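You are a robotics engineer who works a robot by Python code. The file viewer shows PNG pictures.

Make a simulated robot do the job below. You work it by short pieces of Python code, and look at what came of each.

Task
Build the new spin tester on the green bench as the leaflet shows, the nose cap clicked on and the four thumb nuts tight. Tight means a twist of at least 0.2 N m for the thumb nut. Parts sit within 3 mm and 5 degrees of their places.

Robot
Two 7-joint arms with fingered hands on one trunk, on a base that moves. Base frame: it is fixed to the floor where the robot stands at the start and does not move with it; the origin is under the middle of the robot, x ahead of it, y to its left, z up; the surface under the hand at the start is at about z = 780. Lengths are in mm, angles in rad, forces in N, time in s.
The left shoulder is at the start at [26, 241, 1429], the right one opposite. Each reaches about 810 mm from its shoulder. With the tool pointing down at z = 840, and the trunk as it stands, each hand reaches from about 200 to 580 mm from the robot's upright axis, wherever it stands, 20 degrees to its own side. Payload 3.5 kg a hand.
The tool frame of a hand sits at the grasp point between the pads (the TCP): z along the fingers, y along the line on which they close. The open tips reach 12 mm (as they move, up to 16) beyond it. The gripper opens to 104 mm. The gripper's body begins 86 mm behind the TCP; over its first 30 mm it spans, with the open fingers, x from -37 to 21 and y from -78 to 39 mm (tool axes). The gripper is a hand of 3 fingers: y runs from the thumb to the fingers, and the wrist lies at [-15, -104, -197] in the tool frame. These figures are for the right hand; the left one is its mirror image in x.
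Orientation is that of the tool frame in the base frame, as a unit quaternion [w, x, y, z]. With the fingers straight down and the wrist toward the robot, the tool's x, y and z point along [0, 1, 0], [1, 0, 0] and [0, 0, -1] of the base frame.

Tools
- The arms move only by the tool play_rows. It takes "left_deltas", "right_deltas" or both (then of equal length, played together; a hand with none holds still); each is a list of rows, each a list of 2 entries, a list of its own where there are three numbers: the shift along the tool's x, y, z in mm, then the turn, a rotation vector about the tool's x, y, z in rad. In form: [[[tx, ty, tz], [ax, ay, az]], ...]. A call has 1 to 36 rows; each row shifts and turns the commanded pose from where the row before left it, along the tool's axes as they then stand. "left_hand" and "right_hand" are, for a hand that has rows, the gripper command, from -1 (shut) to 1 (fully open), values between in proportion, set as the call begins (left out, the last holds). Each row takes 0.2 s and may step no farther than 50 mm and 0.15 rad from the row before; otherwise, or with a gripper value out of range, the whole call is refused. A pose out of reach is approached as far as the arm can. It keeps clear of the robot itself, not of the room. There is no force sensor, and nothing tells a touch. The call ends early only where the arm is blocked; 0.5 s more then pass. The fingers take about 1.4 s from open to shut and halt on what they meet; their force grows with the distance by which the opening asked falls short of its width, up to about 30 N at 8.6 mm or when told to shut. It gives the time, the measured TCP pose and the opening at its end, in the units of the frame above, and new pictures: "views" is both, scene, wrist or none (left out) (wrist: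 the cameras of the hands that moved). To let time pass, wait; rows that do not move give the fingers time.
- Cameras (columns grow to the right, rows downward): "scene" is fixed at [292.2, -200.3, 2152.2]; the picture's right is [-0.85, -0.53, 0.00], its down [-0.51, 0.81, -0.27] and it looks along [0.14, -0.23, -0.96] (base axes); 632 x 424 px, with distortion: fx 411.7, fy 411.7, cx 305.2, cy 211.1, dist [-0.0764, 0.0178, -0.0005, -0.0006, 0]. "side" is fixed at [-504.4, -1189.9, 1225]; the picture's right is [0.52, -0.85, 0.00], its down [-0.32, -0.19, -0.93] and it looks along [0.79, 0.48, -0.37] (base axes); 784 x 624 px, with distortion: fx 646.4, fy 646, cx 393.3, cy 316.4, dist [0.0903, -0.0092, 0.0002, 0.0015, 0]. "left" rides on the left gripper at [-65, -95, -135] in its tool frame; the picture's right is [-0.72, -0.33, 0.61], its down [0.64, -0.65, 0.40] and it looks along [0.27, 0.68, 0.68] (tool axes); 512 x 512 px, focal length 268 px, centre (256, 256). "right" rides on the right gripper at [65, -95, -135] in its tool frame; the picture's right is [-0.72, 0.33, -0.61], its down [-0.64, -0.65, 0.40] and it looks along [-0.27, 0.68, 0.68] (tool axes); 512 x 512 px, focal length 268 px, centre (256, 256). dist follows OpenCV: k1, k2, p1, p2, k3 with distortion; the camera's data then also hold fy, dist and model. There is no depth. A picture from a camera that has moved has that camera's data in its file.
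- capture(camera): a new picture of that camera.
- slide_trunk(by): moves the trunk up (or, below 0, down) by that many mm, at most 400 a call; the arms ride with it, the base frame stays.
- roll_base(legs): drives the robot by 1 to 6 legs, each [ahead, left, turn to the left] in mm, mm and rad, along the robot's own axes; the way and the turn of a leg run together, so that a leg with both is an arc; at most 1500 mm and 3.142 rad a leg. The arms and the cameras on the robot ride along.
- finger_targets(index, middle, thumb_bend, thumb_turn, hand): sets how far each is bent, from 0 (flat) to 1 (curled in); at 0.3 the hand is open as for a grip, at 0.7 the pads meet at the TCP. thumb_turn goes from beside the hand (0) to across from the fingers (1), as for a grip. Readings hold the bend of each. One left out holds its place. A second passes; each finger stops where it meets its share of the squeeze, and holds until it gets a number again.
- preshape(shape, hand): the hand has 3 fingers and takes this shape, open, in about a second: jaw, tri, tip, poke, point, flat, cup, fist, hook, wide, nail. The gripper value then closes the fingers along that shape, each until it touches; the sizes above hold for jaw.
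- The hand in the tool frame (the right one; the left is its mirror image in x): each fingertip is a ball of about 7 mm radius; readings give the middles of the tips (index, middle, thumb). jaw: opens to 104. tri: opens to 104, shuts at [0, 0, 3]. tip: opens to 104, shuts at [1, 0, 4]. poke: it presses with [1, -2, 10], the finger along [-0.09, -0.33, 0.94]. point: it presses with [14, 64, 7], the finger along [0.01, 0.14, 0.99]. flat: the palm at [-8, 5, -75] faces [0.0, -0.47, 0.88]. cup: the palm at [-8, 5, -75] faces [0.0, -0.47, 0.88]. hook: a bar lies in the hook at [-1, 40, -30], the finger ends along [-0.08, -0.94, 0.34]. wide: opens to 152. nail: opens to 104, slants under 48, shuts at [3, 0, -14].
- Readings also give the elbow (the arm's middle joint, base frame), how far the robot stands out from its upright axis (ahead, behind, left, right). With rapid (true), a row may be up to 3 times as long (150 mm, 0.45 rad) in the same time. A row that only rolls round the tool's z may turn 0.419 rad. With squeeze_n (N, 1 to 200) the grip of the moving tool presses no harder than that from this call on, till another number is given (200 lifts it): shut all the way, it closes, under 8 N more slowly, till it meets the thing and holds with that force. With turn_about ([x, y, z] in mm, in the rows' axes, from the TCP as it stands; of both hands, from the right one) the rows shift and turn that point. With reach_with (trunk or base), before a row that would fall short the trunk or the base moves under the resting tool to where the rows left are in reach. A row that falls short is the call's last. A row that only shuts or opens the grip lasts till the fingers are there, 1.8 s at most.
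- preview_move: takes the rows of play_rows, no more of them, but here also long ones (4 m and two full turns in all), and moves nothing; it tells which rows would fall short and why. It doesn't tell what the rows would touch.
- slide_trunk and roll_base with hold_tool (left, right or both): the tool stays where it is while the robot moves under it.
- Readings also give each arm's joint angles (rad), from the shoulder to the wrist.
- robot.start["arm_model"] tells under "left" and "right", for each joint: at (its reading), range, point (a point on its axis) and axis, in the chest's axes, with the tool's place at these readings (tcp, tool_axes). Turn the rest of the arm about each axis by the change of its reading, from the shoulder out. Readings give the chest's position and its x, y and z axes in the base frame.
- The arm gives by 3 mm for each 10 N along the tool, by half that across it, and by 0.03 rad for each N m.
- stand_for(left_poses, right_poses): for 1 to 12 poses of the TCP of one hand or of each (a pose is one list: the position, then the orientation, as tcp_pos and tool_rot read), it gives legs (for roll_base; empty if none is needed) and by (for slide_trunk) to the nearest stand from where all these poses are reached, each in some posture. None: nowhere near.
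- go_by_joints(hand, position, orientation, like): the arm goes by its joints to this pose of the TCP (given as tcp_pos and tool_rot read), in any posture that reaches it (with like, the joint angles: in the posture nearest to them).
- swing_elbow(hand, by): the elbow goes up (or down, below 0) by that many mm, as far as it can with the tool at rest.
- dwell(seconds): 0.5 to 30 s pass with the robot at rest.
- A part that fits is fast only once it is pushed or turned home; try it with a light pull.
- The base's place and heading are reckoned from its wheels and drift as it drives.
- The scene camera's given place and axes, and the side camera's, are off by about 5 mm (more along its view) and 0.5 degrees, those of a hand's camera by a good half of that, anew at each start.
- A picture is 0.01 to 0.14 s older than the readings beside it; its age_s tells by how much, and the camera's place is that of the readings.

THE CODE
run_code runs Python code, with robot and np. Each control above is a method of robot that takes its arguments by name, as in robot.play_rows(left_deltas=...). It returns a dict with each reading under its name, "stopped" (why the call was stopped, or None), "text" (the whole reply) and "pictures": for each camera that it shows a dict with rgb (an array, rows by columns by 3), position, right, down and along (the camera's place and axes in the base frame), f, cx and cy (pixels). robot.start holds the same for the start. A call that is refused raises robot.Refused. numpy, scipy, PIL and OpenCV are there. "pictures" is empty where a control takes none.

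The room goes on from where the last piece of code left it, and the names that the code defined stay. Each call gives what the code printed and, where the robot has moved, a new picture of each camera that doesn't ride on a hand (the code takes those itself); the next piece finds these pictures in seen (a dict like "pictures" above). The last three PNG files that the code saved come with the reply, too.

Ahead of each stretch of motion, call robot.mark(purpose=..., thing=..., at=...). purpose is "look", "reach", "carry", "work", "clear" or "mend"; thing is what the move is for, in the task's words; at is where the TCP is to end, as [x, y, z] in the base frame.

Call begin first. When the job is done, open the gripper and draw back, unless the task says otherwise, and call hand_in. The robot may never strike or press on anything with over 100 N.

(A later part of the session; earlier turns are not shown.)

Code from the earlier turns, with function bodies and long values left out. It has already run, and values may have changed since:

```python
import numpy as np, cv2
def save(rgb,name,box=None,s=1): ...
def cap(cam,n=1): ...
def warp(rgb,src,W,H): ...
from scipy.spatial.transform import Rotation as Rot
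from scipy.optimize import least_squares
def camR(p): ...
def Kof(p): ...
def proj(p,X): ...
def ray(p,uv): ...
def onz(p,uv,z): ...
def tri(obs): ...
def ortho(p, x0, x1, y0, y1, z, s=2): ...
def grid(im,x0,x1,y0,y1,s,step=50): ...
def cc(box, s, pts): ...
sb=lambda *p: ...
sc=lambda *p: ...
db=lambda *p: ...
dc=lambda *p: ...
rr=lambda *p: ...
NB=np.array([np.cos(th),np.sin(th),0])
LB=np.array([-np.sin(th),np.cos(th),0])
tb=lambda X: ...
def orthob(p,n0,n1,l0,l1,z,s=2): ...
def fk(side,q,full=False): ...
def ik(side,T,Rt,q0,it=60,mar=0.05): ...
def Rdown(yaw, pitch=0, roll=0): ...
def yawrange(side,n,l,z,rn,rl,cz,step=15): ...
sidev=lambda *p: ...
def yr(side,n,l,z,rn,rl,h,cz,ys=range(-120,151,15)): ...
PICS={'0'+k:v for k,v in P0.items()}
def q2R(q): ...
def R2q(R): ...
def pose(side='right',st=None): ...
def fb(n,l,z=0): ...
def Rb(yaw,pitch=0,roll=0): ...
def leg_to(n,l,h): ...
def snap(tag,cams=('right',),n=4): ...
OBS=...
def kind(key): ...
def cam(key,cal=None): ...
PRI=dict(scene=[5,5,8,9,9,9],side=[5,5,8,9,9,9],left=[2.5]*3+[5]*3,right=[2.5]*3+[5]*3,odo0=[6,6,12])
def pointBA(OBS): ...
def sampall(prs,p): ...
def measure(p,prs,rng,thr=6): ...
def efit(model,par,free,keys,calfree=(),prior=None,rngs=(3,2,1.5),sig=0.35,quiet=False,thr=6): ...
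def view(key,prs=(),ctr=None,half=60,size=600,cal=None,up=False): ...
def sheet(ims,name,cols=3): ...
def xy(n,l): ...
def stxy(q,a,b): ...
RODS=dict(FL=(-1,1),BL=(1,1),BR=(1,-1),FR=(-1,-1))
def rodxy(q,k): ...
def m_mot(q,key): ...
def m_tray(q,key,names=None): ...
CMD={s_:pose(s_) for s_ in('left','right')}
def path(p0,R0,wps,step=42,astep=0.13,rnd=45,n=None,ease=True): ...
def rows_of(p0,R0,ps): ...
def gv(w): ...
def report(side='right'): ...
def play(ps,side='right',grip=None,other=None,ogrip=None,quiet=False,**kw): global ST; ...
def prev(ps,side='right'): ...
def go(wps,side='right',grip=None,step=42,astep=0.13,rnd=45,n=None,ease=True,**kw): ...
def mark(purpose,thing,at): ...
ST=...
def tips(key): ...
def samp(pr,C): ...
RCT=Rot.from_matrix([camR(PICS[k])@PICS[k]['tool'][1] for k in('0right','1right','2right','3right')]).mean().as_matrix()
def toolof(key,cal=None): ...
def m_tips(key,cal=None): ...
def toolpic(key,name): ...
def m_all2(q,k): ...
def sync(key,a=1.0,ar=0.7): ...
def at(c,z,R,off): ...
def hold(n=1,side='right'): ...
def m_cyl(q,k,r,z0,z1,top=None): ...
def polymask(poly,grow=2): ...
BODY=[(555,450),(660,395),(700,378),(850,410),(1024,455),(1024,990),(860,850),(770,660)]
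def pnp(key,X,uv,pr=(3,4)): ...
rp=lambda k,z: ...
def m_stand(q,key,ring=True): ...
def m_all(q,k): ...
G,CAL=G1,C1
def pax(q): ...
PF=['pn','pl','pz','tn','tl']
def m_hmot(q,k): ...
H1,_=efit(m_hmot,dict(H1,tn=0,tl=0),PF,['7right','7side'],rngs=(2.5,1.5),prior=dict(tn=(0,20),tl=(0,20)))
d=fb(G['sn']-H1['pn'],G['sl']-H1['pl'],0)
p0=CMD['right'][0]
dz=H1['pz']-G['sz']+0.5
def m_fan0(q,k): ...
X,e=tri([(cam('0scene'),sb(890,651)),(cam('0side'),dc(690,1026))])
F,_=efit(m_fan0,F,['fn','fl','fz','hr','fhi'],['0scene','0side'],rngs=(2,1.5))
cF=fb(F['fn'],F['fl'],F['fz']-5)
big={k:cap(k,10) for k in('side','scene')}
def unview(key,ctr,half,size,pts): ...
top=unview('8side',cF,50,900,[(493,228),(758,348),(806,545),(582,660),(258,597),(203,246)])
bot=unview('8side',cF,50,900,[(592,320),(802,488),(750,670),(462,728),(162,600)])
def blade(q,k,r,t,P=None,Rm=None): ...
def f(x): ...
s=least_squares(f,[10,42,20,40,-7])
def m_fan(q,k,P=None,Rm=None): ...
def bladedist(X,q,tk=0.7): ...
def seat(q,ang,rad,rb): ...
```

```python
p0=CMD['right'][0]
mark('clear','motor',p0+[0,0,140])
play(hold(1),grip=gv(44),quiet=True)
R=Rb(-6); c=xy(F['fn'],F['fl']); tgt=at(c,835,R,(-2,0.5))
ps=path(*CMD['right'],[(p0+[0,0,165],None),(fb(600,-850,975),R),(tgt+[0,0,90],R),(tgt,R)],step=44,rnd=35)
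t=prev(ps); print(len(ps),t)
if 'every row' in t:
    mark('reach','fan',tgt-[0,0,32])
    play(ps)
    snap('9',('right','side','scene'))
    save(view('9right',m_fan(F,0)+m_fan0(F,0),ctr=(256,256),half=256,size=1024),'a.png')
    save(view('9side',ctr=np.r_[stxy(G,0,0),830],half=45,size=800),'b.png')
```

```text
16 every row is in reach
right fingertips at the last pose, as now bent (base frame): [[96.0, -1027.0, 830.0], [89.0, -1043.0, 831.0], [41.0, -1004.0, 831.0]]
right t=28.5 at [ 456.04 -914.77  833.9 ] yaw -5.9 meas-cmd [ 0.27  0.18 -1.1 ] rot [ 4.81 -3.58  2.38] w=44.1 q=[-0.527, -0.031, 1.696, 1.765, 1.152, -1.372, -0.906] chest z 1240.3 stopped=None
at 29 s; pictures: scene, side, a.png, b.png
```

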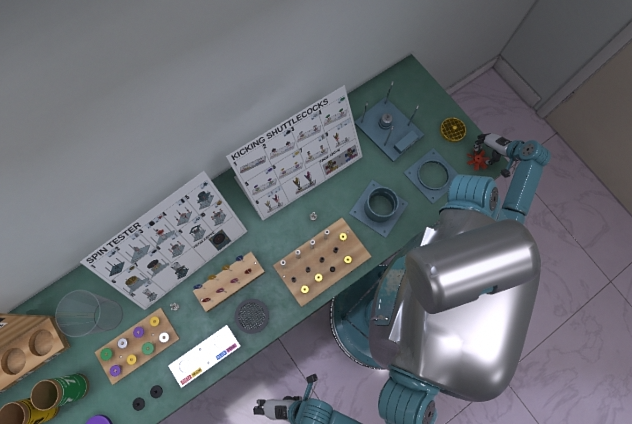

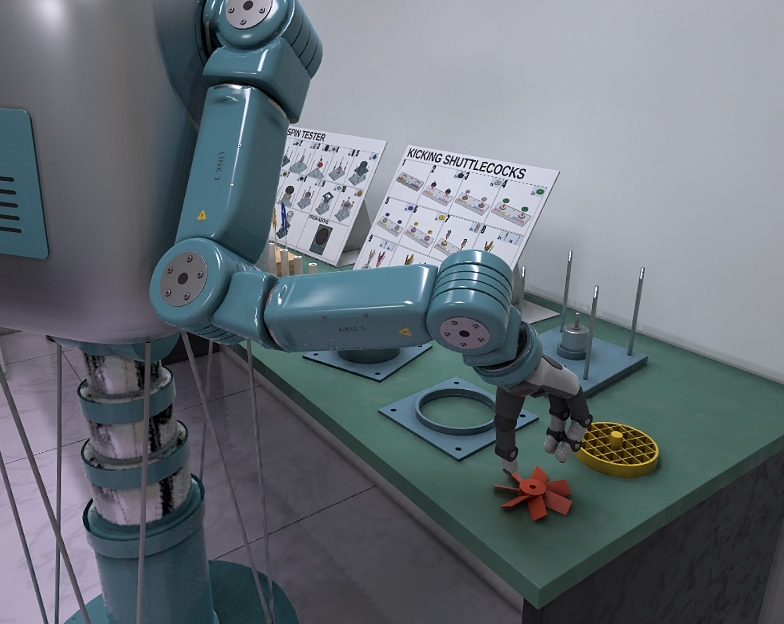

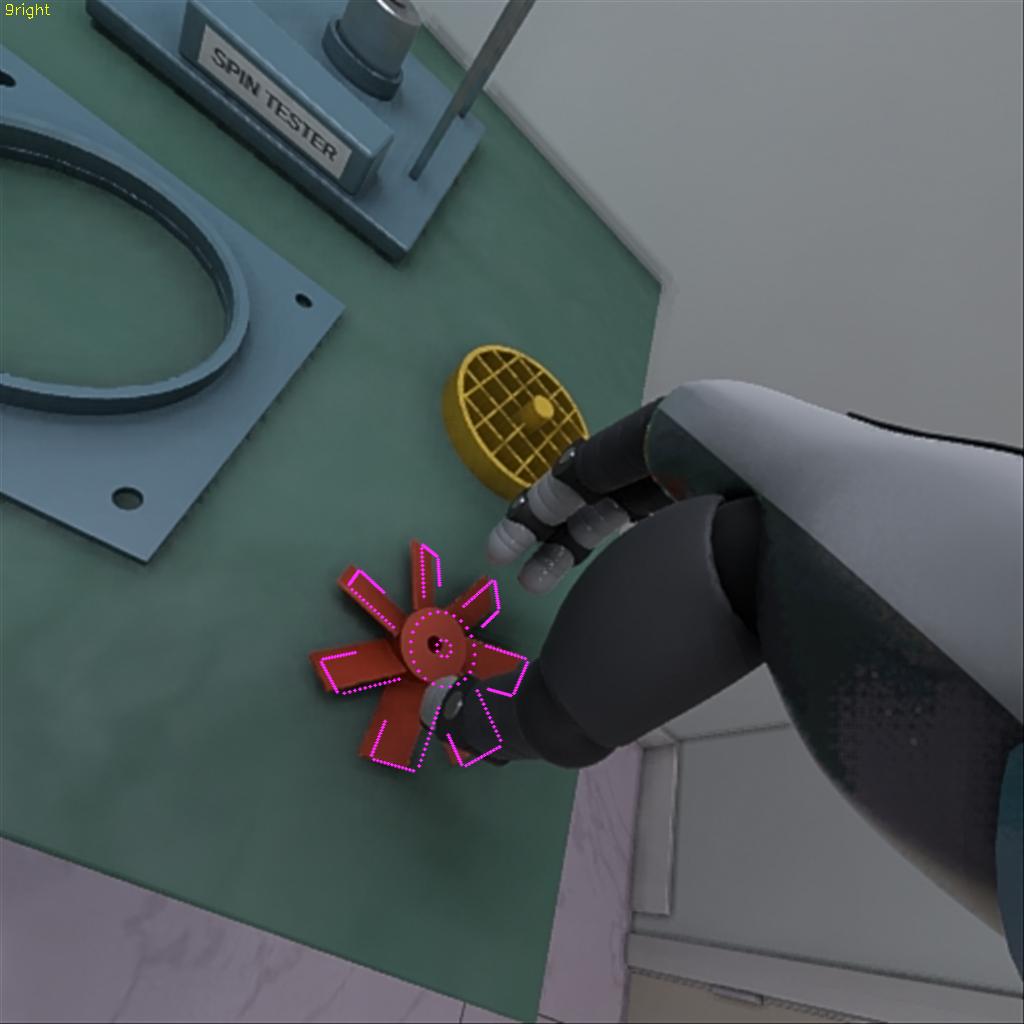

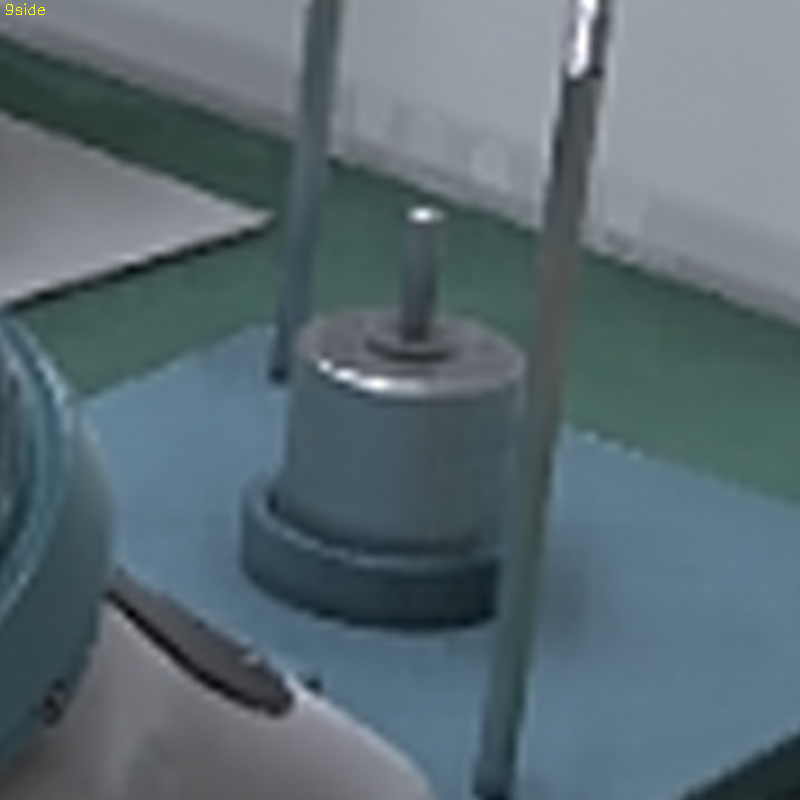

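```python
PICS['9right']['mask']=polymask([(418,700),(440,675),(535,660),(560,590),(580,565),(540,598),(518,580),(490,565),(485,545),(515,500),(555,450)]+BODY+[(580,772),(490,766),(420,725)])
TP=dict(tn=0)
h=[tb(tri([(cam(c),uv) for c,uv in OBS[k].items()])[0]) for k in('tp1','tp2','tp3')]; print(h)
ctr=(h[0]+h[2])/2
G.update(pn=ctr[0],pl=ctr[1],pyaw=4.7,pz=ctr[2],phr=3.6,pw=75,pro=55,pri=50,prz=ctr[2]+9)
X=tb(tri([(cam(c),uv) for c,uv in OBS['knob'].items()])[0]); print(X)
G.update(hn=X[0],hl=X[1],kz=X[2],kr=6.3,hz=X[2]-13,hor=46)
G.update(F)
def sq(n,l,yaw,a,b): y=np.radians(yaw); return xy(n+a*np.cos(y)-b*np.sin(y),l+a*np.sin(y)+b*np.cos(y))
def m_tp(q,k):
    g=lambda a,b: sq(q['pn'],q['pl'],q['pyaw'],a,b)
    o=[('c',*g(a*q['hs'],b*q['hs']),q['pz'],q['phr'],'all',10) for a,b in RODS.values()]
    o+=[('c',*g(0,0),q['prz'],q['pro'],'all',36),('c',*g(0,0),q['prz'],q['pri'],'all',36),('c',*g(0,0),q['pz'],q['pro'],'near',16)]
    c=[np.r_[g(a*q['pw'],b*q['pw']),q['pz']] for a,b in RODS.values()]
    return o+[('l',c[i],c[(i+1)%4]) for i in range(4)]
def m_hon(q,k):
    c=xy(q['hn'],q['hl']); return [('c',*c,q['kz'],q['kr'],'all',12),('c',*c,q['hz'],q['hor'],'all',36),('c',*c,q['tz'],q['hor'],'near',16)]
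pnp('9right',[fb(G['fn'],G['fl'],G['fz']),fb(*h[1]),fb(*h[2]),fb(*X),np.r_[rodxy(G,'FR'),G['sz']]],rr([435,644],[303,300],[127,498],[541,406],[413,176]))
def m9(q,k):
    o=m_hon(q,k)
    if k!='1right': o+=m_tp(q,k)
    if k in('0side','9right'): o+=m_fan(q,k)
    if k in('0side','0scene','9right'): o+=m_fan0(q,k)
    if k=='9right': o+=m_stand(q,k,False)
    return o
PRI['e_9right']=[3]*3+[4]*3
G1,C1=efit(m9,G,['pn','pl','pyaw','pz','phr','pw','pro','pri','prz','hn','hl','kz','kr','hz','hor','tz','fn','fl','fz','hr','fhi','ph','R','ch','al','dz'],['0scene','0side','9right','1right'],calfree=['e_9right'],rngs=(3,2,1.5)); print(C1['e_9right'])
G,CAL=G1,C1
sheet([view('9right',m9(G,'9right'),ctr=(180,220),half=190,size=950),view('0side',m9(G,'0side'),size=950)],'a.png')
sheet([view('9right',m_tips('9right'),size=800),view('9side',m_tips('9right'),size=800)],'b.png')
T,R_=toolof('9right'); print(tb(T),'hub in tool',R_.T@(fb(G['fn'],G['fl'],G['fz'])-T),ST['right_fingertips'])
```

```text
[array([ 559.  , -680.85,  789.66]), array([ 568.06, -799.66,  788.74]), array([ 448.21, -807.81,  788.47])]
[ 595.94 -918.49  811.94]
9right [ 3.05  0.8  -0.22  4.25 -1.43  2.44] 1.4547955705640447
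pn=503.76(0.18)  pl=-744.44(0.16)  pyaw=4.07(0.07)  pz=788.90(0.15)  phr=3.68(0.09)  pw=74.67(0.10)  pro=55.30(0.13)  pri=51.03(0.11)  prz=797.55(0.18)  hn=596.32(0.13)  hl=-917.99(0.09)  kz=811.06(0.24)  kr=6.84(0.12)  hz=799.89(0.17)  hor=46.15(0.09)  tz=784.16(0.24)  fn=456.49(0.16)  fl=-916.62(0.13)  fz=797.30(0.20)  hr=13.94(0.10)  fhi=3.11(0.14)  ph=27.00(0.07)  R=41.76(0.07)  ch=16.95(0.10)  al=32.10(0.37)  dz=-6.22(0.14)
    0scene 250/272 med 0.23;    0side 520/524 med 0.13;    9right 406/640 med 0.16;    1right 46/64 med 0.17;
[3.5  1.   1.27 0.98 3.15 2.67]
[ 456.6  -917.61  833.67] hub in tool [ 0.77 -0.14 36.37] [[6.6, 28.8, 3.9], [-10.8, 28.9, 3.3], [-0.2, -29.4, 2.2]]
at 29 s; pictures: a.png, b.png
```

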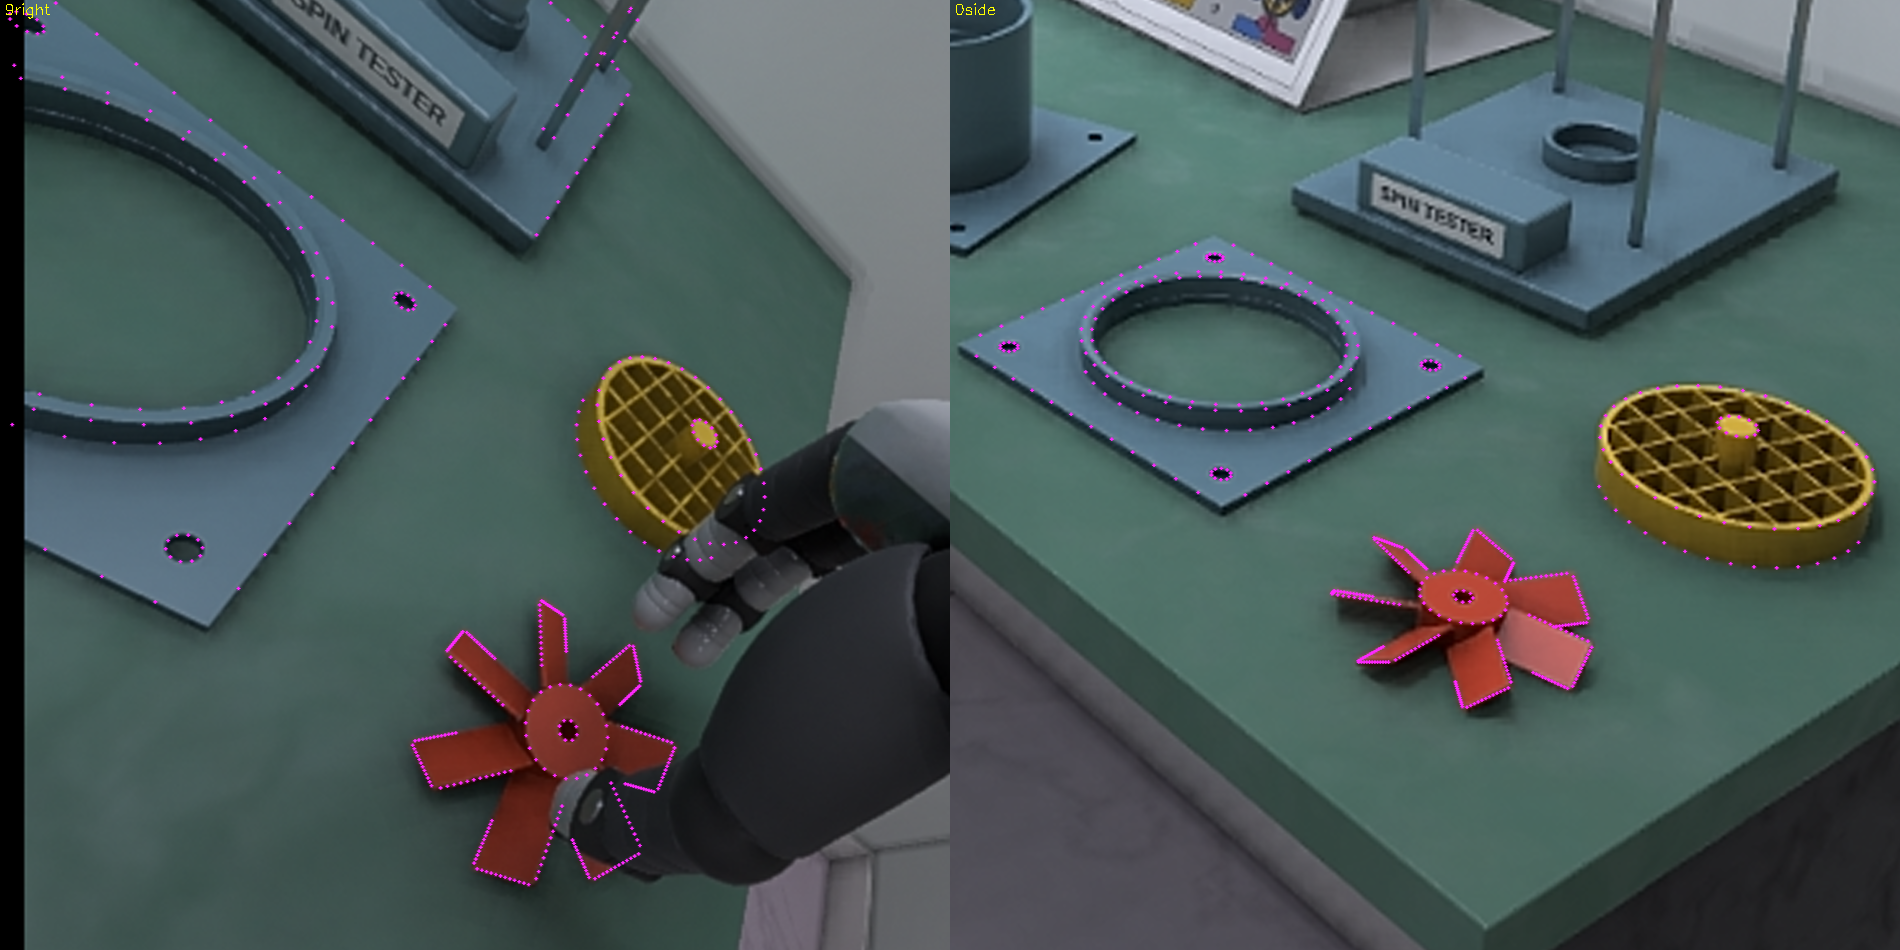

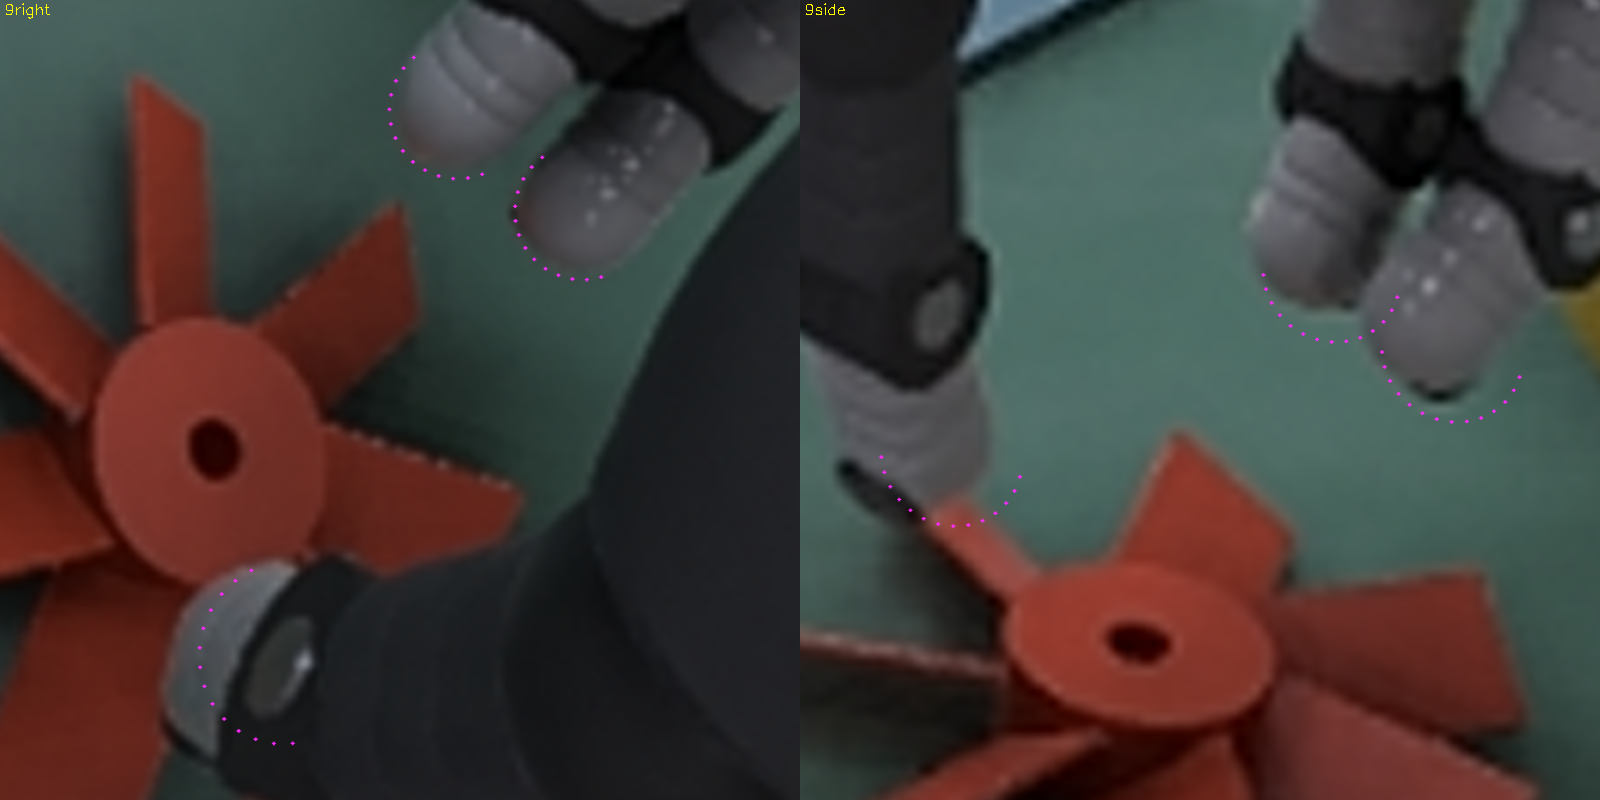

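```python
import inspect
def efit(model,par,free,keys,calfree=(),prior=None,rngs=(3,2,1.5),sig=0.35,quiet=False,thr=6):
    par=dict(par); cal=dict(CAL); prior=prior or {}
    pri=lambda k: np.array(PRI.get(k,[3.]*3+[4.]*3),float)
    for k in calfree: cal.setdefault(k,np.zeros(len(pri(k))))
    def un(x):
        q=dict(par); q.update(zip(free,x)); c=dict(cal); i=len(free)
        for k in calfree: c[k]=x[i:i+len(pri(k))]; i+=len(pri(k))
        q['_cal']=c
        return q,c
    x=np.concatenate([[par[k] for k in free]]+[cal[k] for k in calfree]).astype(float); x00=x.copy()
    for rng in rngs:
        q,c=un(x); M={k:measure(cam(k,c),model(q,k),rng,thr) for k in keys if model(q,k)}
        def f(x):
            q,c=un(x); r=[]
            for k,(m,n,w) in M.items():
                p=cam(k,c); e=((proj(p,sampall(model(q,k),p)[0])-m)*n).sum(1)*w/sig
                r.append(np.sign(e)*np.sqrt(2*np.log1p(e*e/2))*0.6)
            r.append([(q[k]-prior[k][0])/prior[k][1] if k in prior else (q[k]-x00[i])/20 for i,k in enumerate(free)])
            r+= [c[k]/pri(k) for k in calfree]
            return np.concatenate(r)
        s=least_squares(lambda d:f(x+d-1),np.ones(len(x)),max_nfev=15,diff_step=1e-4); x=x+s.x-1
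    q,c=un(x); sd=np.sqrt(np.diag(np.linalg.inv(s.jac.T@s.jac)))
    if not quiet:
        print('  '.join(f'{k}={q[k]:.2f}({sd[i]:.2f})' for i,k in enumerate(free)))
        for k,(m,n,w) in M.items():
            p=cam(k,c); e=((proj(p,sampall(model(q,k),p)[0])-m)*n).sum(1)[w>0]
            print('   ',k,f'{len(e)}/{len(w)} med {np.median(np.abs(e)) if len(e) else 0:.2f}',end=';')
        print()
    q.pop('_cal'); return q,c
PICS['u9right']=dict(PICS['9right'],mask=None); CAL['e_u9right']=CAL['e_9right'].copy()
T9,R9=toolof('9right'); ft=np.array(ST['right_fingertips'])
Q=dict(fr=6.6,thr=7.8)
for i in range(3):
    for j,a in enumerate('xyz'): Q['f%d%s'%(i,a)]=[1,-1.5,-2][j]
def m_t(q,k):
    t=[T9+R9@(ft[i]+[q['f%d%s'%(i,a)] for a in 'xyz']) for i in range(3)]
    dn=R9@[0,-.5,1]
    if k=='u9right': return [('b',t[0],q['fr'],dn,85),('b',t[1],q['fr'],dn,85),('b',t[2],q['thr'],R9@[.5,.5,.6],45)]
    return [('b',t[0],q['fr'],R9@[0,-.9,.8],60),('b',t[1],q['fr'],R9@[0,-.3,1],75),('b',t[2],q['thr'],R9@[0,1,.3],35)]
Q1,_=efit(m_t,Q,list(Q),['u9right','9side'],rngs=(3,2,1.5),prior=dict(thr=(7.8,.3)))
sheet([view(k,m_t(Q1,k),size=800) for k in('u9right','9side')],'a.png')
```

```text
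fr=7.06(0.31)  thr=7.83(0.21)  f0x=0.29(0.33)  f0y=-2.05(0.54)  f0z=-4.56(0.58)  f1x=1.19(0.22)  f1y=-1.52(0.36)  f1z=-2.63(0.52)  f2x=2.32(0.15)  f2y=-3.29(0.37)  f2z=-2.81(0.55)
    u9right 36/42 med 0.21;    9side 42/42 med 0.12;
at 29 s; pictures: a.png
```

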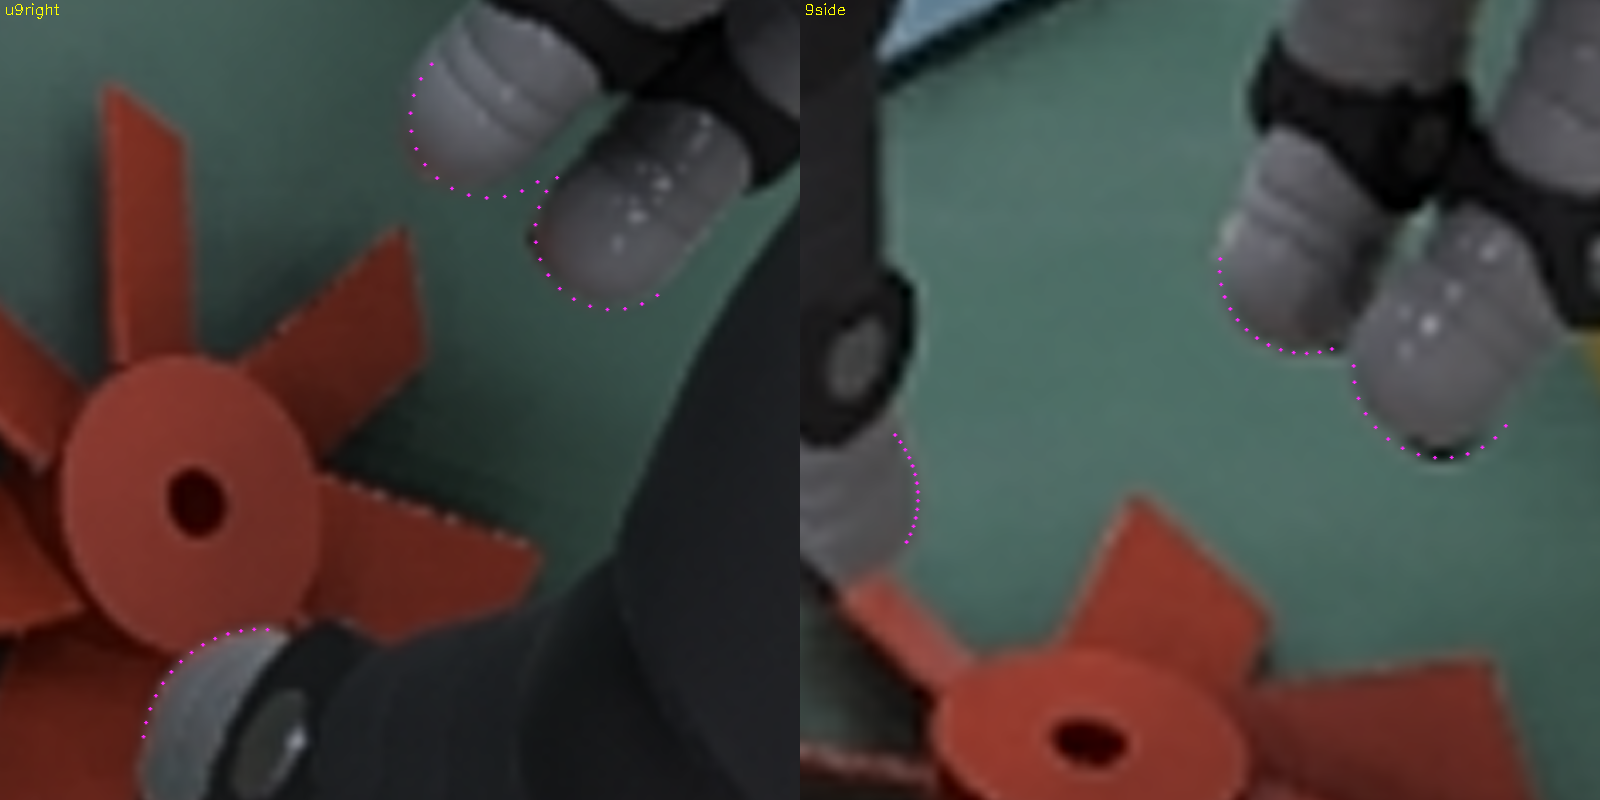

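```python
REG=['1right','2right','3right','4right','7right','9right']
FIX={k:(cam(k)['position'].copy(),camR(cam(k))) for k in REG+['0right','5right','6right']}
CAL['right']=CAL['right'].copy(); CAL['right'][:3]+=RCT@np.array([-1.3,2.3,3.2])
CAL['W']=np.zeros(6); PV=fb(650,-600,950)
_cam0=cam
def cam(key,cal=None):
    cal=cal or CAL
    p=dict(PICS[key]); c=kind(key); d=cal[c]; R=camR(p); pos=np.array(p['position'],float)
    pos=pos+R.T@d[:3]; R=Rot.from_rotvec(d[3:]/1000).as_matrix()@R
    if c in('left','right'):
        o=cal.get('odo'+str(p.get('stand','x')))
        if o is not None:
            Z=Rot.from_euler('z',o[2]/1000).as_matrix(); pv=np.array([20,-430,0.])
            pos=Z@(pos-pv)+pv+[o[0],o[1],0]; R=R@Z.T
        if c=='right':
            Z=Rot.from_rotvec(cal['W'][3:]/1000).as_matrix(); pos=Z@(pos-PV)+PV+cal['W'][:3]; R=R@Z.T
    e=cal.get('e_'+key)
    if e is not None: pos=pos+R.T@e[:3]; R=Rot.from_rotvec(e[3:]/1000).as_matrix()@R
    p['position']=pos; p['right'],p['down'],p['along']=R
    return p
def e_of(k,c):
    c=dict(c); c.pop('e_'+k,None); p=cam(k,c); R=camR(p)
    return np.r_[R@(FIX[k][0]-p['position']),Rot.from_matrix(FIX[k][1]@R.T).as_rotvec()*1000]
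def refitW(keys):
    def f(x):
        c=dict(CAL); c['W']=x[:6]; c['right']=np.r_[CAL['right'][:3],x[6:]]
        return np.concatenate([e_of(k,c)/[1,1,1,2,2,2] for k in keys]+[x[3:6]/[3,3,10],x[6:]/5])
    s=least_squares(f,np.r_[CAL['W'],CAL['right'][3:]]); CAL['W']=s.x[:6]; CAL['right']=np.r_[CAL['right'][:3],s.x[6:]]
    for k in FIX: CAL['e_'+k]=e_of(k,CAL)
    print('W',CAL['W'],'right',CAL['right'])
    for k in keys: print(k,CAL['e_'+k])
refitW(REG)
T,R_=toolof('9right'); print(tb(T),'hub in tool',R_.T@(fb(G['fn'],G['fl'],G['fz'])-T), tb(Rot.from_matrix(R_@Rb(-6).T).as_rotvec())*1000)
for yaw in range(-14,5,2):
    y=np.radians(yaw); h=np.arcsin(8.5/20.5)
    print(yaw,seat(G,y+h,20.5,6.8),seat(G,y-h,20.5,6.8),seat(G,y+np.pi-0.1,21,7.8))
```

```text
W [-2.5   0.61  3.38 -0.51  1.04  1.91] right [-0.43  0.36  3.54 -2.57 -1.38  6.09]
1right [-0.74 -0.24 -0.79 -0.13 -1.66 -0.08]
2right [-0.12  0.02  0.82 -1.92 -0.33 -1.11]
3right [-0.15 -0.3   1.02  0.55  0.26 -0.44]
4right [-0.21 -0.81 -0.4  -0.43 -1.52  0.05]
7right [ 0.53  0.74 -0.5   0.65 -0.07  1.05]
9right [ 1.28 -0.1   0.8   0.86  3.11  1.49]
[ 454.5  -916.01  836.86] hub in tool [-0.62  2.12 39.56] [5.36 1.55 4.51]
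-14 3.5 2.6 5.6
-12 2.8 1.7 5.2
-10 1.9 0.8 4.8
-8 1.1 0.8 4.2
-6 0.7 1.2 3.5
-4 1.1 1.7 2.7
-2 1.6 2.1 1.8
0 2.0 2.6 2.2
2 2.5 3.0 2.6
4 2.9 3.5 3.1
at 29 s; pictures: none, as the robot has not moved
```

```python
sync('9right',1,0.7)
R=Rb(-3); c=xy(G['fn'],G['fl']); tgt=at(c,801.5,R,(-1.8,0.5))
mark('reach','fan',tgt)
play([(tgt+[0,0,z],R) for z in(22,11,4,0)],grip=gv(38))
snap('10',('right','side'))
play(hold(1),grip=-1,squeeze_n=7); print(ST['right_fingertips'])
snap('11',('right','side'))
cF=fb(G['fn'],G['fl'],G['fz'])
sheet([view(k,ctr=cF,half=h,size=700) for k,h in(('10right',75),('10side',50),('11right',75),('11side',50))],'a.png',2)
```

```text
right t=29.6 at [ 458.37 -911.52  800.6 ] yaw -3.4 meas-cmd [ 2.28  3.28 -0.9 ] rot [-3.27  2.3  -7.8 ] w=37.9 q=[-0.504, -0.03, 1.649, 1.677, 1.143, -1.316, -1.012] chest z 1240.3 stopped=None
right t=31.5 at [ 458.14 -912.27  800.2 ] yaw -3.4 meas-cmd [ 2.05  2.53 -1.3 ] rot [-6.06  1.82 -7.8 ] w=19.1 q=[-0.504, -0.026, 1.649, 1.676, 1.143, -1.316, -1.011] chest z 1240.4 stopped=None
[[5.6, 14.9, 4.0], [-11.3, 15.2, 3.8], [0.4, -17.0, 3.5]]
at 32 s; pictures: scene, side, a.png
```

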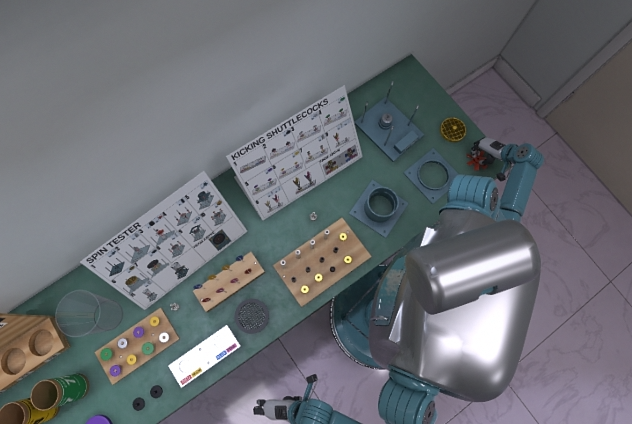

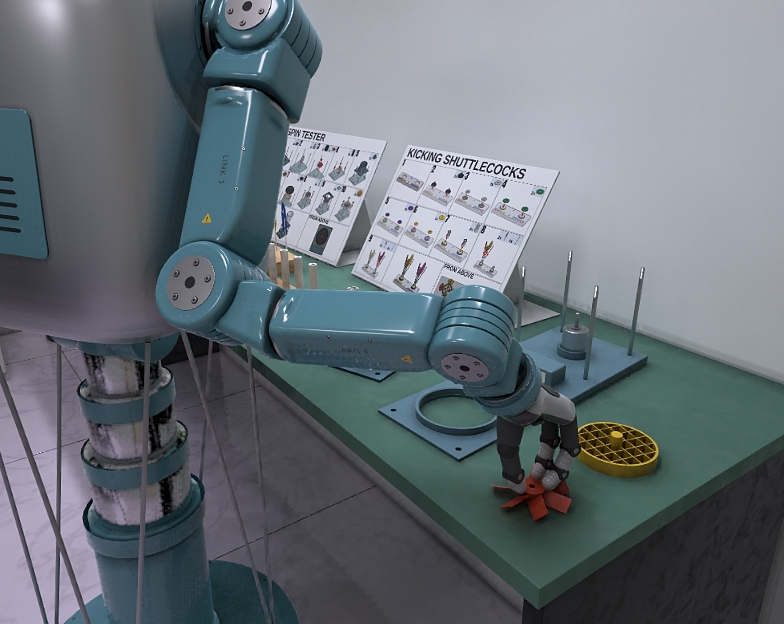

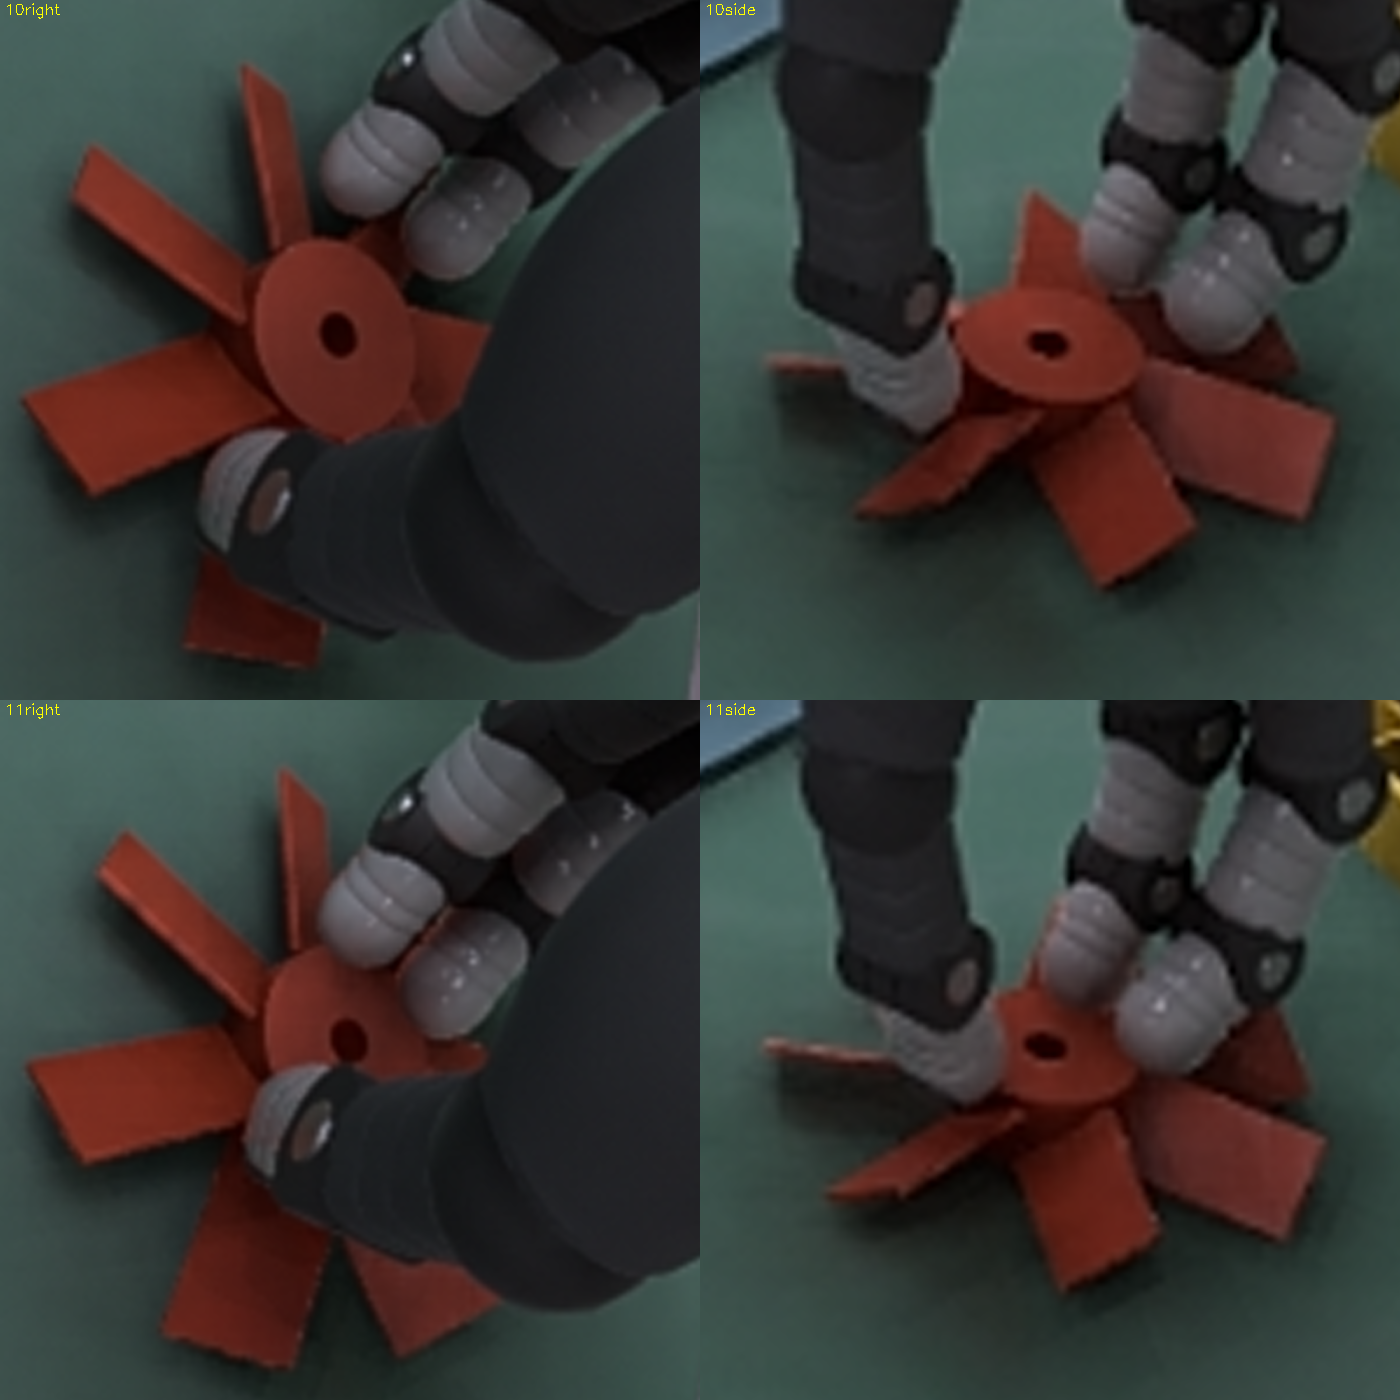

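```python
def handmask(w):
    # rough outline of the hand in its own camera for small openings
    return polymask([(425,680),(445,640),(520,640),(535,615),(505,615),(470,585),(478,550),(505,505),(555,450)]+BODY+[(590,765),(490,752),(430,715)])
def register(key,model,rngs=(5,3,1.5),quiet=False,pri=(2.5,4)):
    global CAL
    PRI['e_'+key]=[pri[0]]*3+[pri[1]]*3
    _,CAL=efit(model,G,[],[key],calfree=['e_'+key],rngs=rngs,quiet=quiet)
    FIX[key]=(cam(key)['position'].copy(),camR(cam(key)))
    if not quiet: print('e',CAL['e_'+key],'tcp',tb(toolof(key)[0]))
for k in('10right','11right'):
    PICS[k]['mask']=handmask(30); CAL['e_'+k]=CAL['e_9right'].copy()
    register(k,lambda q,k:m_tp(q,k)+m_hon(q,k)+m_stand(q,k,False))
def tiltR(q): return Rot.from_rotvec(-q['tl']/1000*NB+q['tn']/1000*LB).as_matrix()
def m_hfan(q,k):
    P=fb(q['fn'],q['fl'],q['fz']); Rm=tiltR(q); ax=Rm[:,2]
    return m_fan(q,k,P,Rm)+[('o',P,ax,q['hr'],(-180,170),24),('o',P,ax,q['fhi'],(-180,140),10)]
for t_,ini in(('10',dict(tn=-80,tl=0,ph=32,fz=798)),('11',dict(tn=0,tl=0))):
    H1,_=efit(m_hfan,dict(G,**ini),['fn','fl','fz','tn','tl','ph'],[t_+'right',t_+'side'],rngs=(5,3,2,1.5),prior=dict(tn=(0,100),tl=(0,100)))
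    T,R_=toolof(t_+'right'); P=fb(H1['fn'],H1['fl'],H1['fz'])
    for t in PICS[t_+'right']['st']['right_fingertips']:
        v=tb(T+R_@t-P); print(v,np.hypot(*v[:2]).round(1),bladedist(v,H1).round(1))
sheet([view(k,m_hfan(H1,k)+m_tips('11right'),size=900) for k in('11right','11side')],'a.png')
```

```text
10right 171/356 med 0.16;
e [ 1.33  0.55  0.86  0.79  2.11 -0.13] tcp [ 456.65 -913.23  803.6 ]

    11right 172/356 med 0.16;
e [ 0.2   0.43  0.09  0.29  4.77 -0.53] tcp [ 457.02 -913.74  804.4 ]
fn=457.62(0.08)  fl=-915.22(0.06)  fz=797.11(0.08)  tn=-0.56(2.42)  tl=5.97(3.45)  ph=36.72(0.12)
    10right 140/286 med 0.19;    10side 247/286 med 0.22;
[23.79  6.5   2.01] 24.7 6.3
[ 24.35 -10.35   2.25] 26.5 8.5
[-26.93   3.74   3.76] 27.2 9.2
fn=456.66(0.07)  fl=-915.38(0.05)  fz=797.21(0.08)  tn=1.87(2.29)  tl=1.68(3.53)  ph=29.79(0.12)
    11right 142/286 med 0.12;    11side 251/286 med 0.25;
[15.53  6.38  3.06] 16.8 6.4
[ 14.87 -10.51   3.33] 18.2 6.2
[-16.61   3.     3.81] 16.9 6.0
at 32 s; pictures: a.png
```

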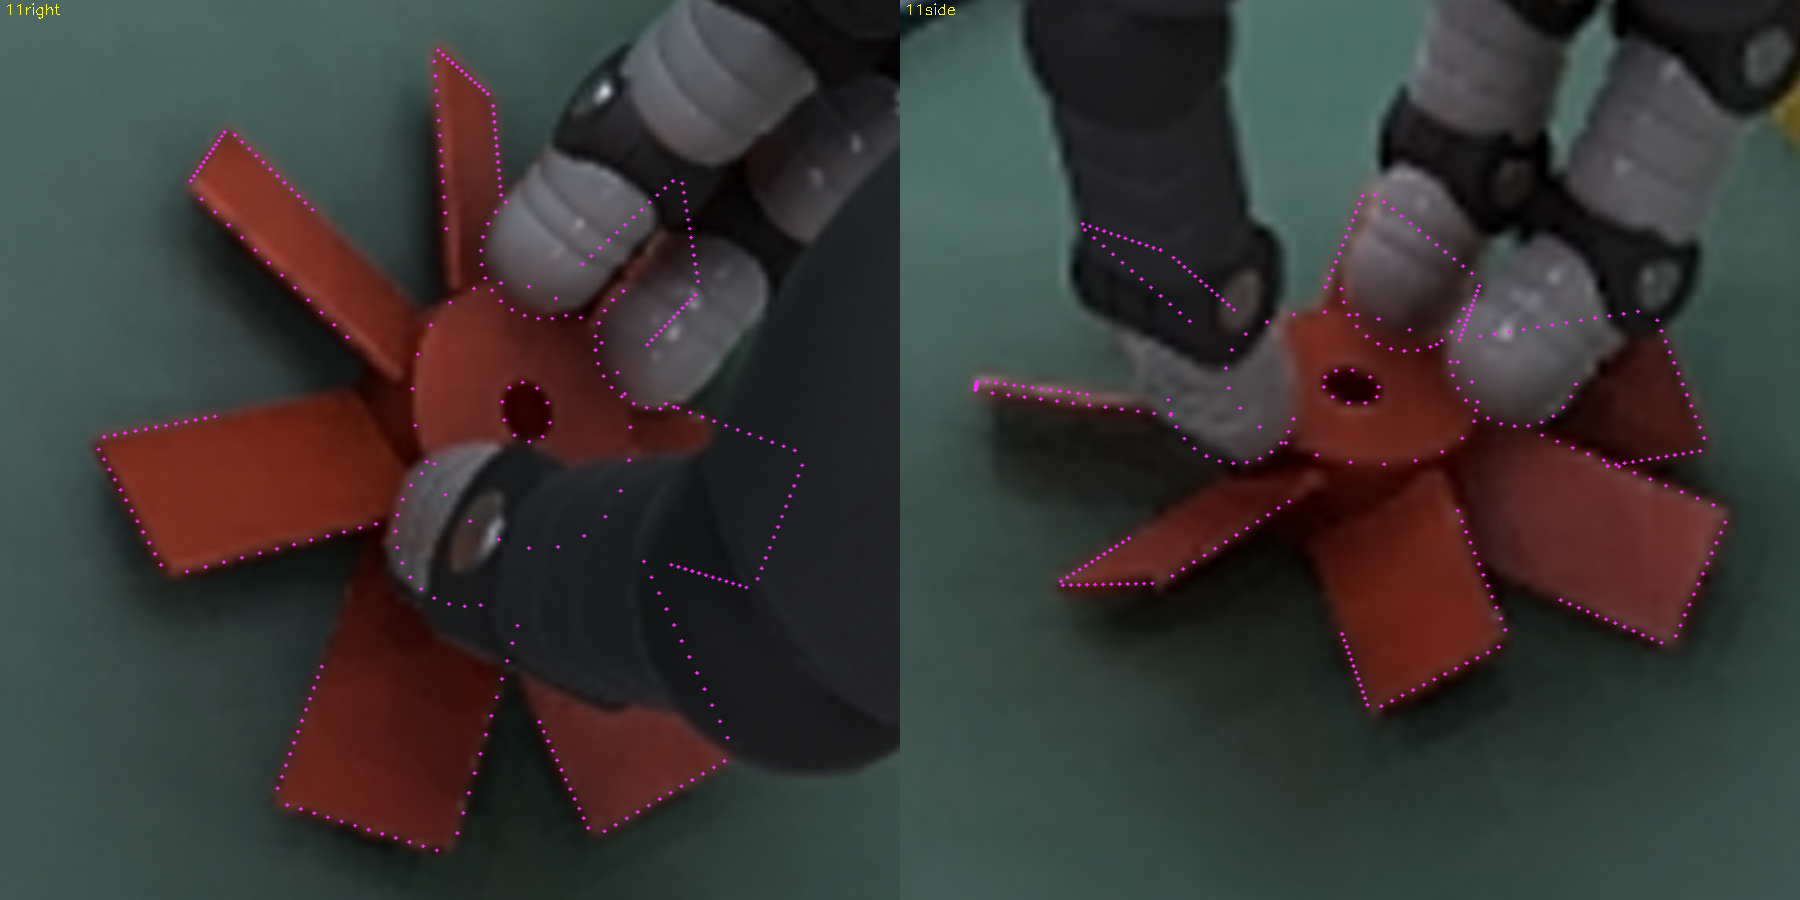

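```python
print([round(bladedist(np.array(v),G),1) for v in ([24.9,7.9,1.8],[25.5,-9,2.0],[-25.8,5.1,3.6])])
for yaw in range(-8,7,2):
    y=np.radians(yaw); h=np.arcsin(8.5/20.3)
    print(yaw,seat(H1,y+h,20.3,6.3),seat(H1,y-h,20.3,6.3),seat(H1,y+np.pi-0.1,20.5,6.6))
G.update({k:H1[k] for k in('fn','fl','ph')})
print(tb(CMD['right'][0]),tb(toolof('11right')[0]))
p0,R0=CMD['right']
mark('mend','fan',p0+[0,0,-3])
play(hold(1),grip=gv(31),quiet=True)
play([(p0+fb(0,-0.6,-2),R0),(p0+fb(0,-0.8,-3.6),R0),(p0+fb(0,-0.8,-3.6),R0)])
snap('12',('right','side'))
def fanstate(t_,ini):
    k=t_+'right'; PICS[k]['mask']=handmask(30); CAL['e_'+k]=CAL['e_10right'].copy()
    register(k,lambda q,k:m_tp(q,k)+m_hon(q,k)+m_stand(q,k,False))
    H1,_=efit(m_hfan,ini,['fn','fl','fz','tn','tl','ph'],[t_+'right',t_+'side'],rngs=(6,4,2,1.5),prior=dict(tn=(0,100),tl=(0,100)))
    T,R_=toolof(t_+'right'); P=fb(H1['fn'],H1['fl'],H1['fz'])
    for t in PICS[t_+'right']['st']['right_fingertips']:
        v=tb(T+R_@t-P); print(v,np.hypot(*v[:2]).round(1),bladedist(v,H1).round(1))
    sheet([view(k,m_hfan(H1,k)+m_tips(t_+'right'),size=900) for k in(t_+'right',t_+'side')],'a.png')
    return H1
H1=fanstate('12',H1)
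```

```text
[np.float64(8.4), np.float64(5.0), np.float64(10.6)]
-8 1.4 0.6 3.6
-6 0.5 0.0 3.0
-4 0.0 0.4 2.1
-2 0.4 0.9 1.3
0 0.9 1.3 0.2
2 1.3 1.7 0.6
4 1.8 2.2 1.0
6 2.2 2.6 1.5
[ 456.08 -914.8   801.5 ] [ 457.02 -913.74  804.4 ]
right t=34.2 at [ 458.73 -913.43  797.4 ] yaw -3.3 meas-cmd [ 2.65  2.17 -0.5 ] rot [-5.09 -3.75 -5.05] w=28.9 q=[-0.503, -0.03, 1.649, 1.667, 1.148, -1.306, -1.025] chest z 1240.3 stopped=None

    12right 168/356 med 0.17;
e [ 0.83 -0.55  0.24  0.08  3.01 -0.5 ] tcp [ 456.8  -914.19  801.8 ]
fn=459.25(0.08)  fl=-915.91(0.06)  fz=797.05(0.08)  tn=8.83(2.39)  tl=5.90(3.44)  ph=34.17(0.12)
    12right 131/286 med 0.19;    12side 252/286 med 0.30;
[18.76  6.51  1.21] 19.9 5.5
[ 17.09 -10.63   1.02] 20.1 5.6
[-23.53   2.68   1.65] 23.7 7.6
at 34 s; pictures: scene, side, a.png
```

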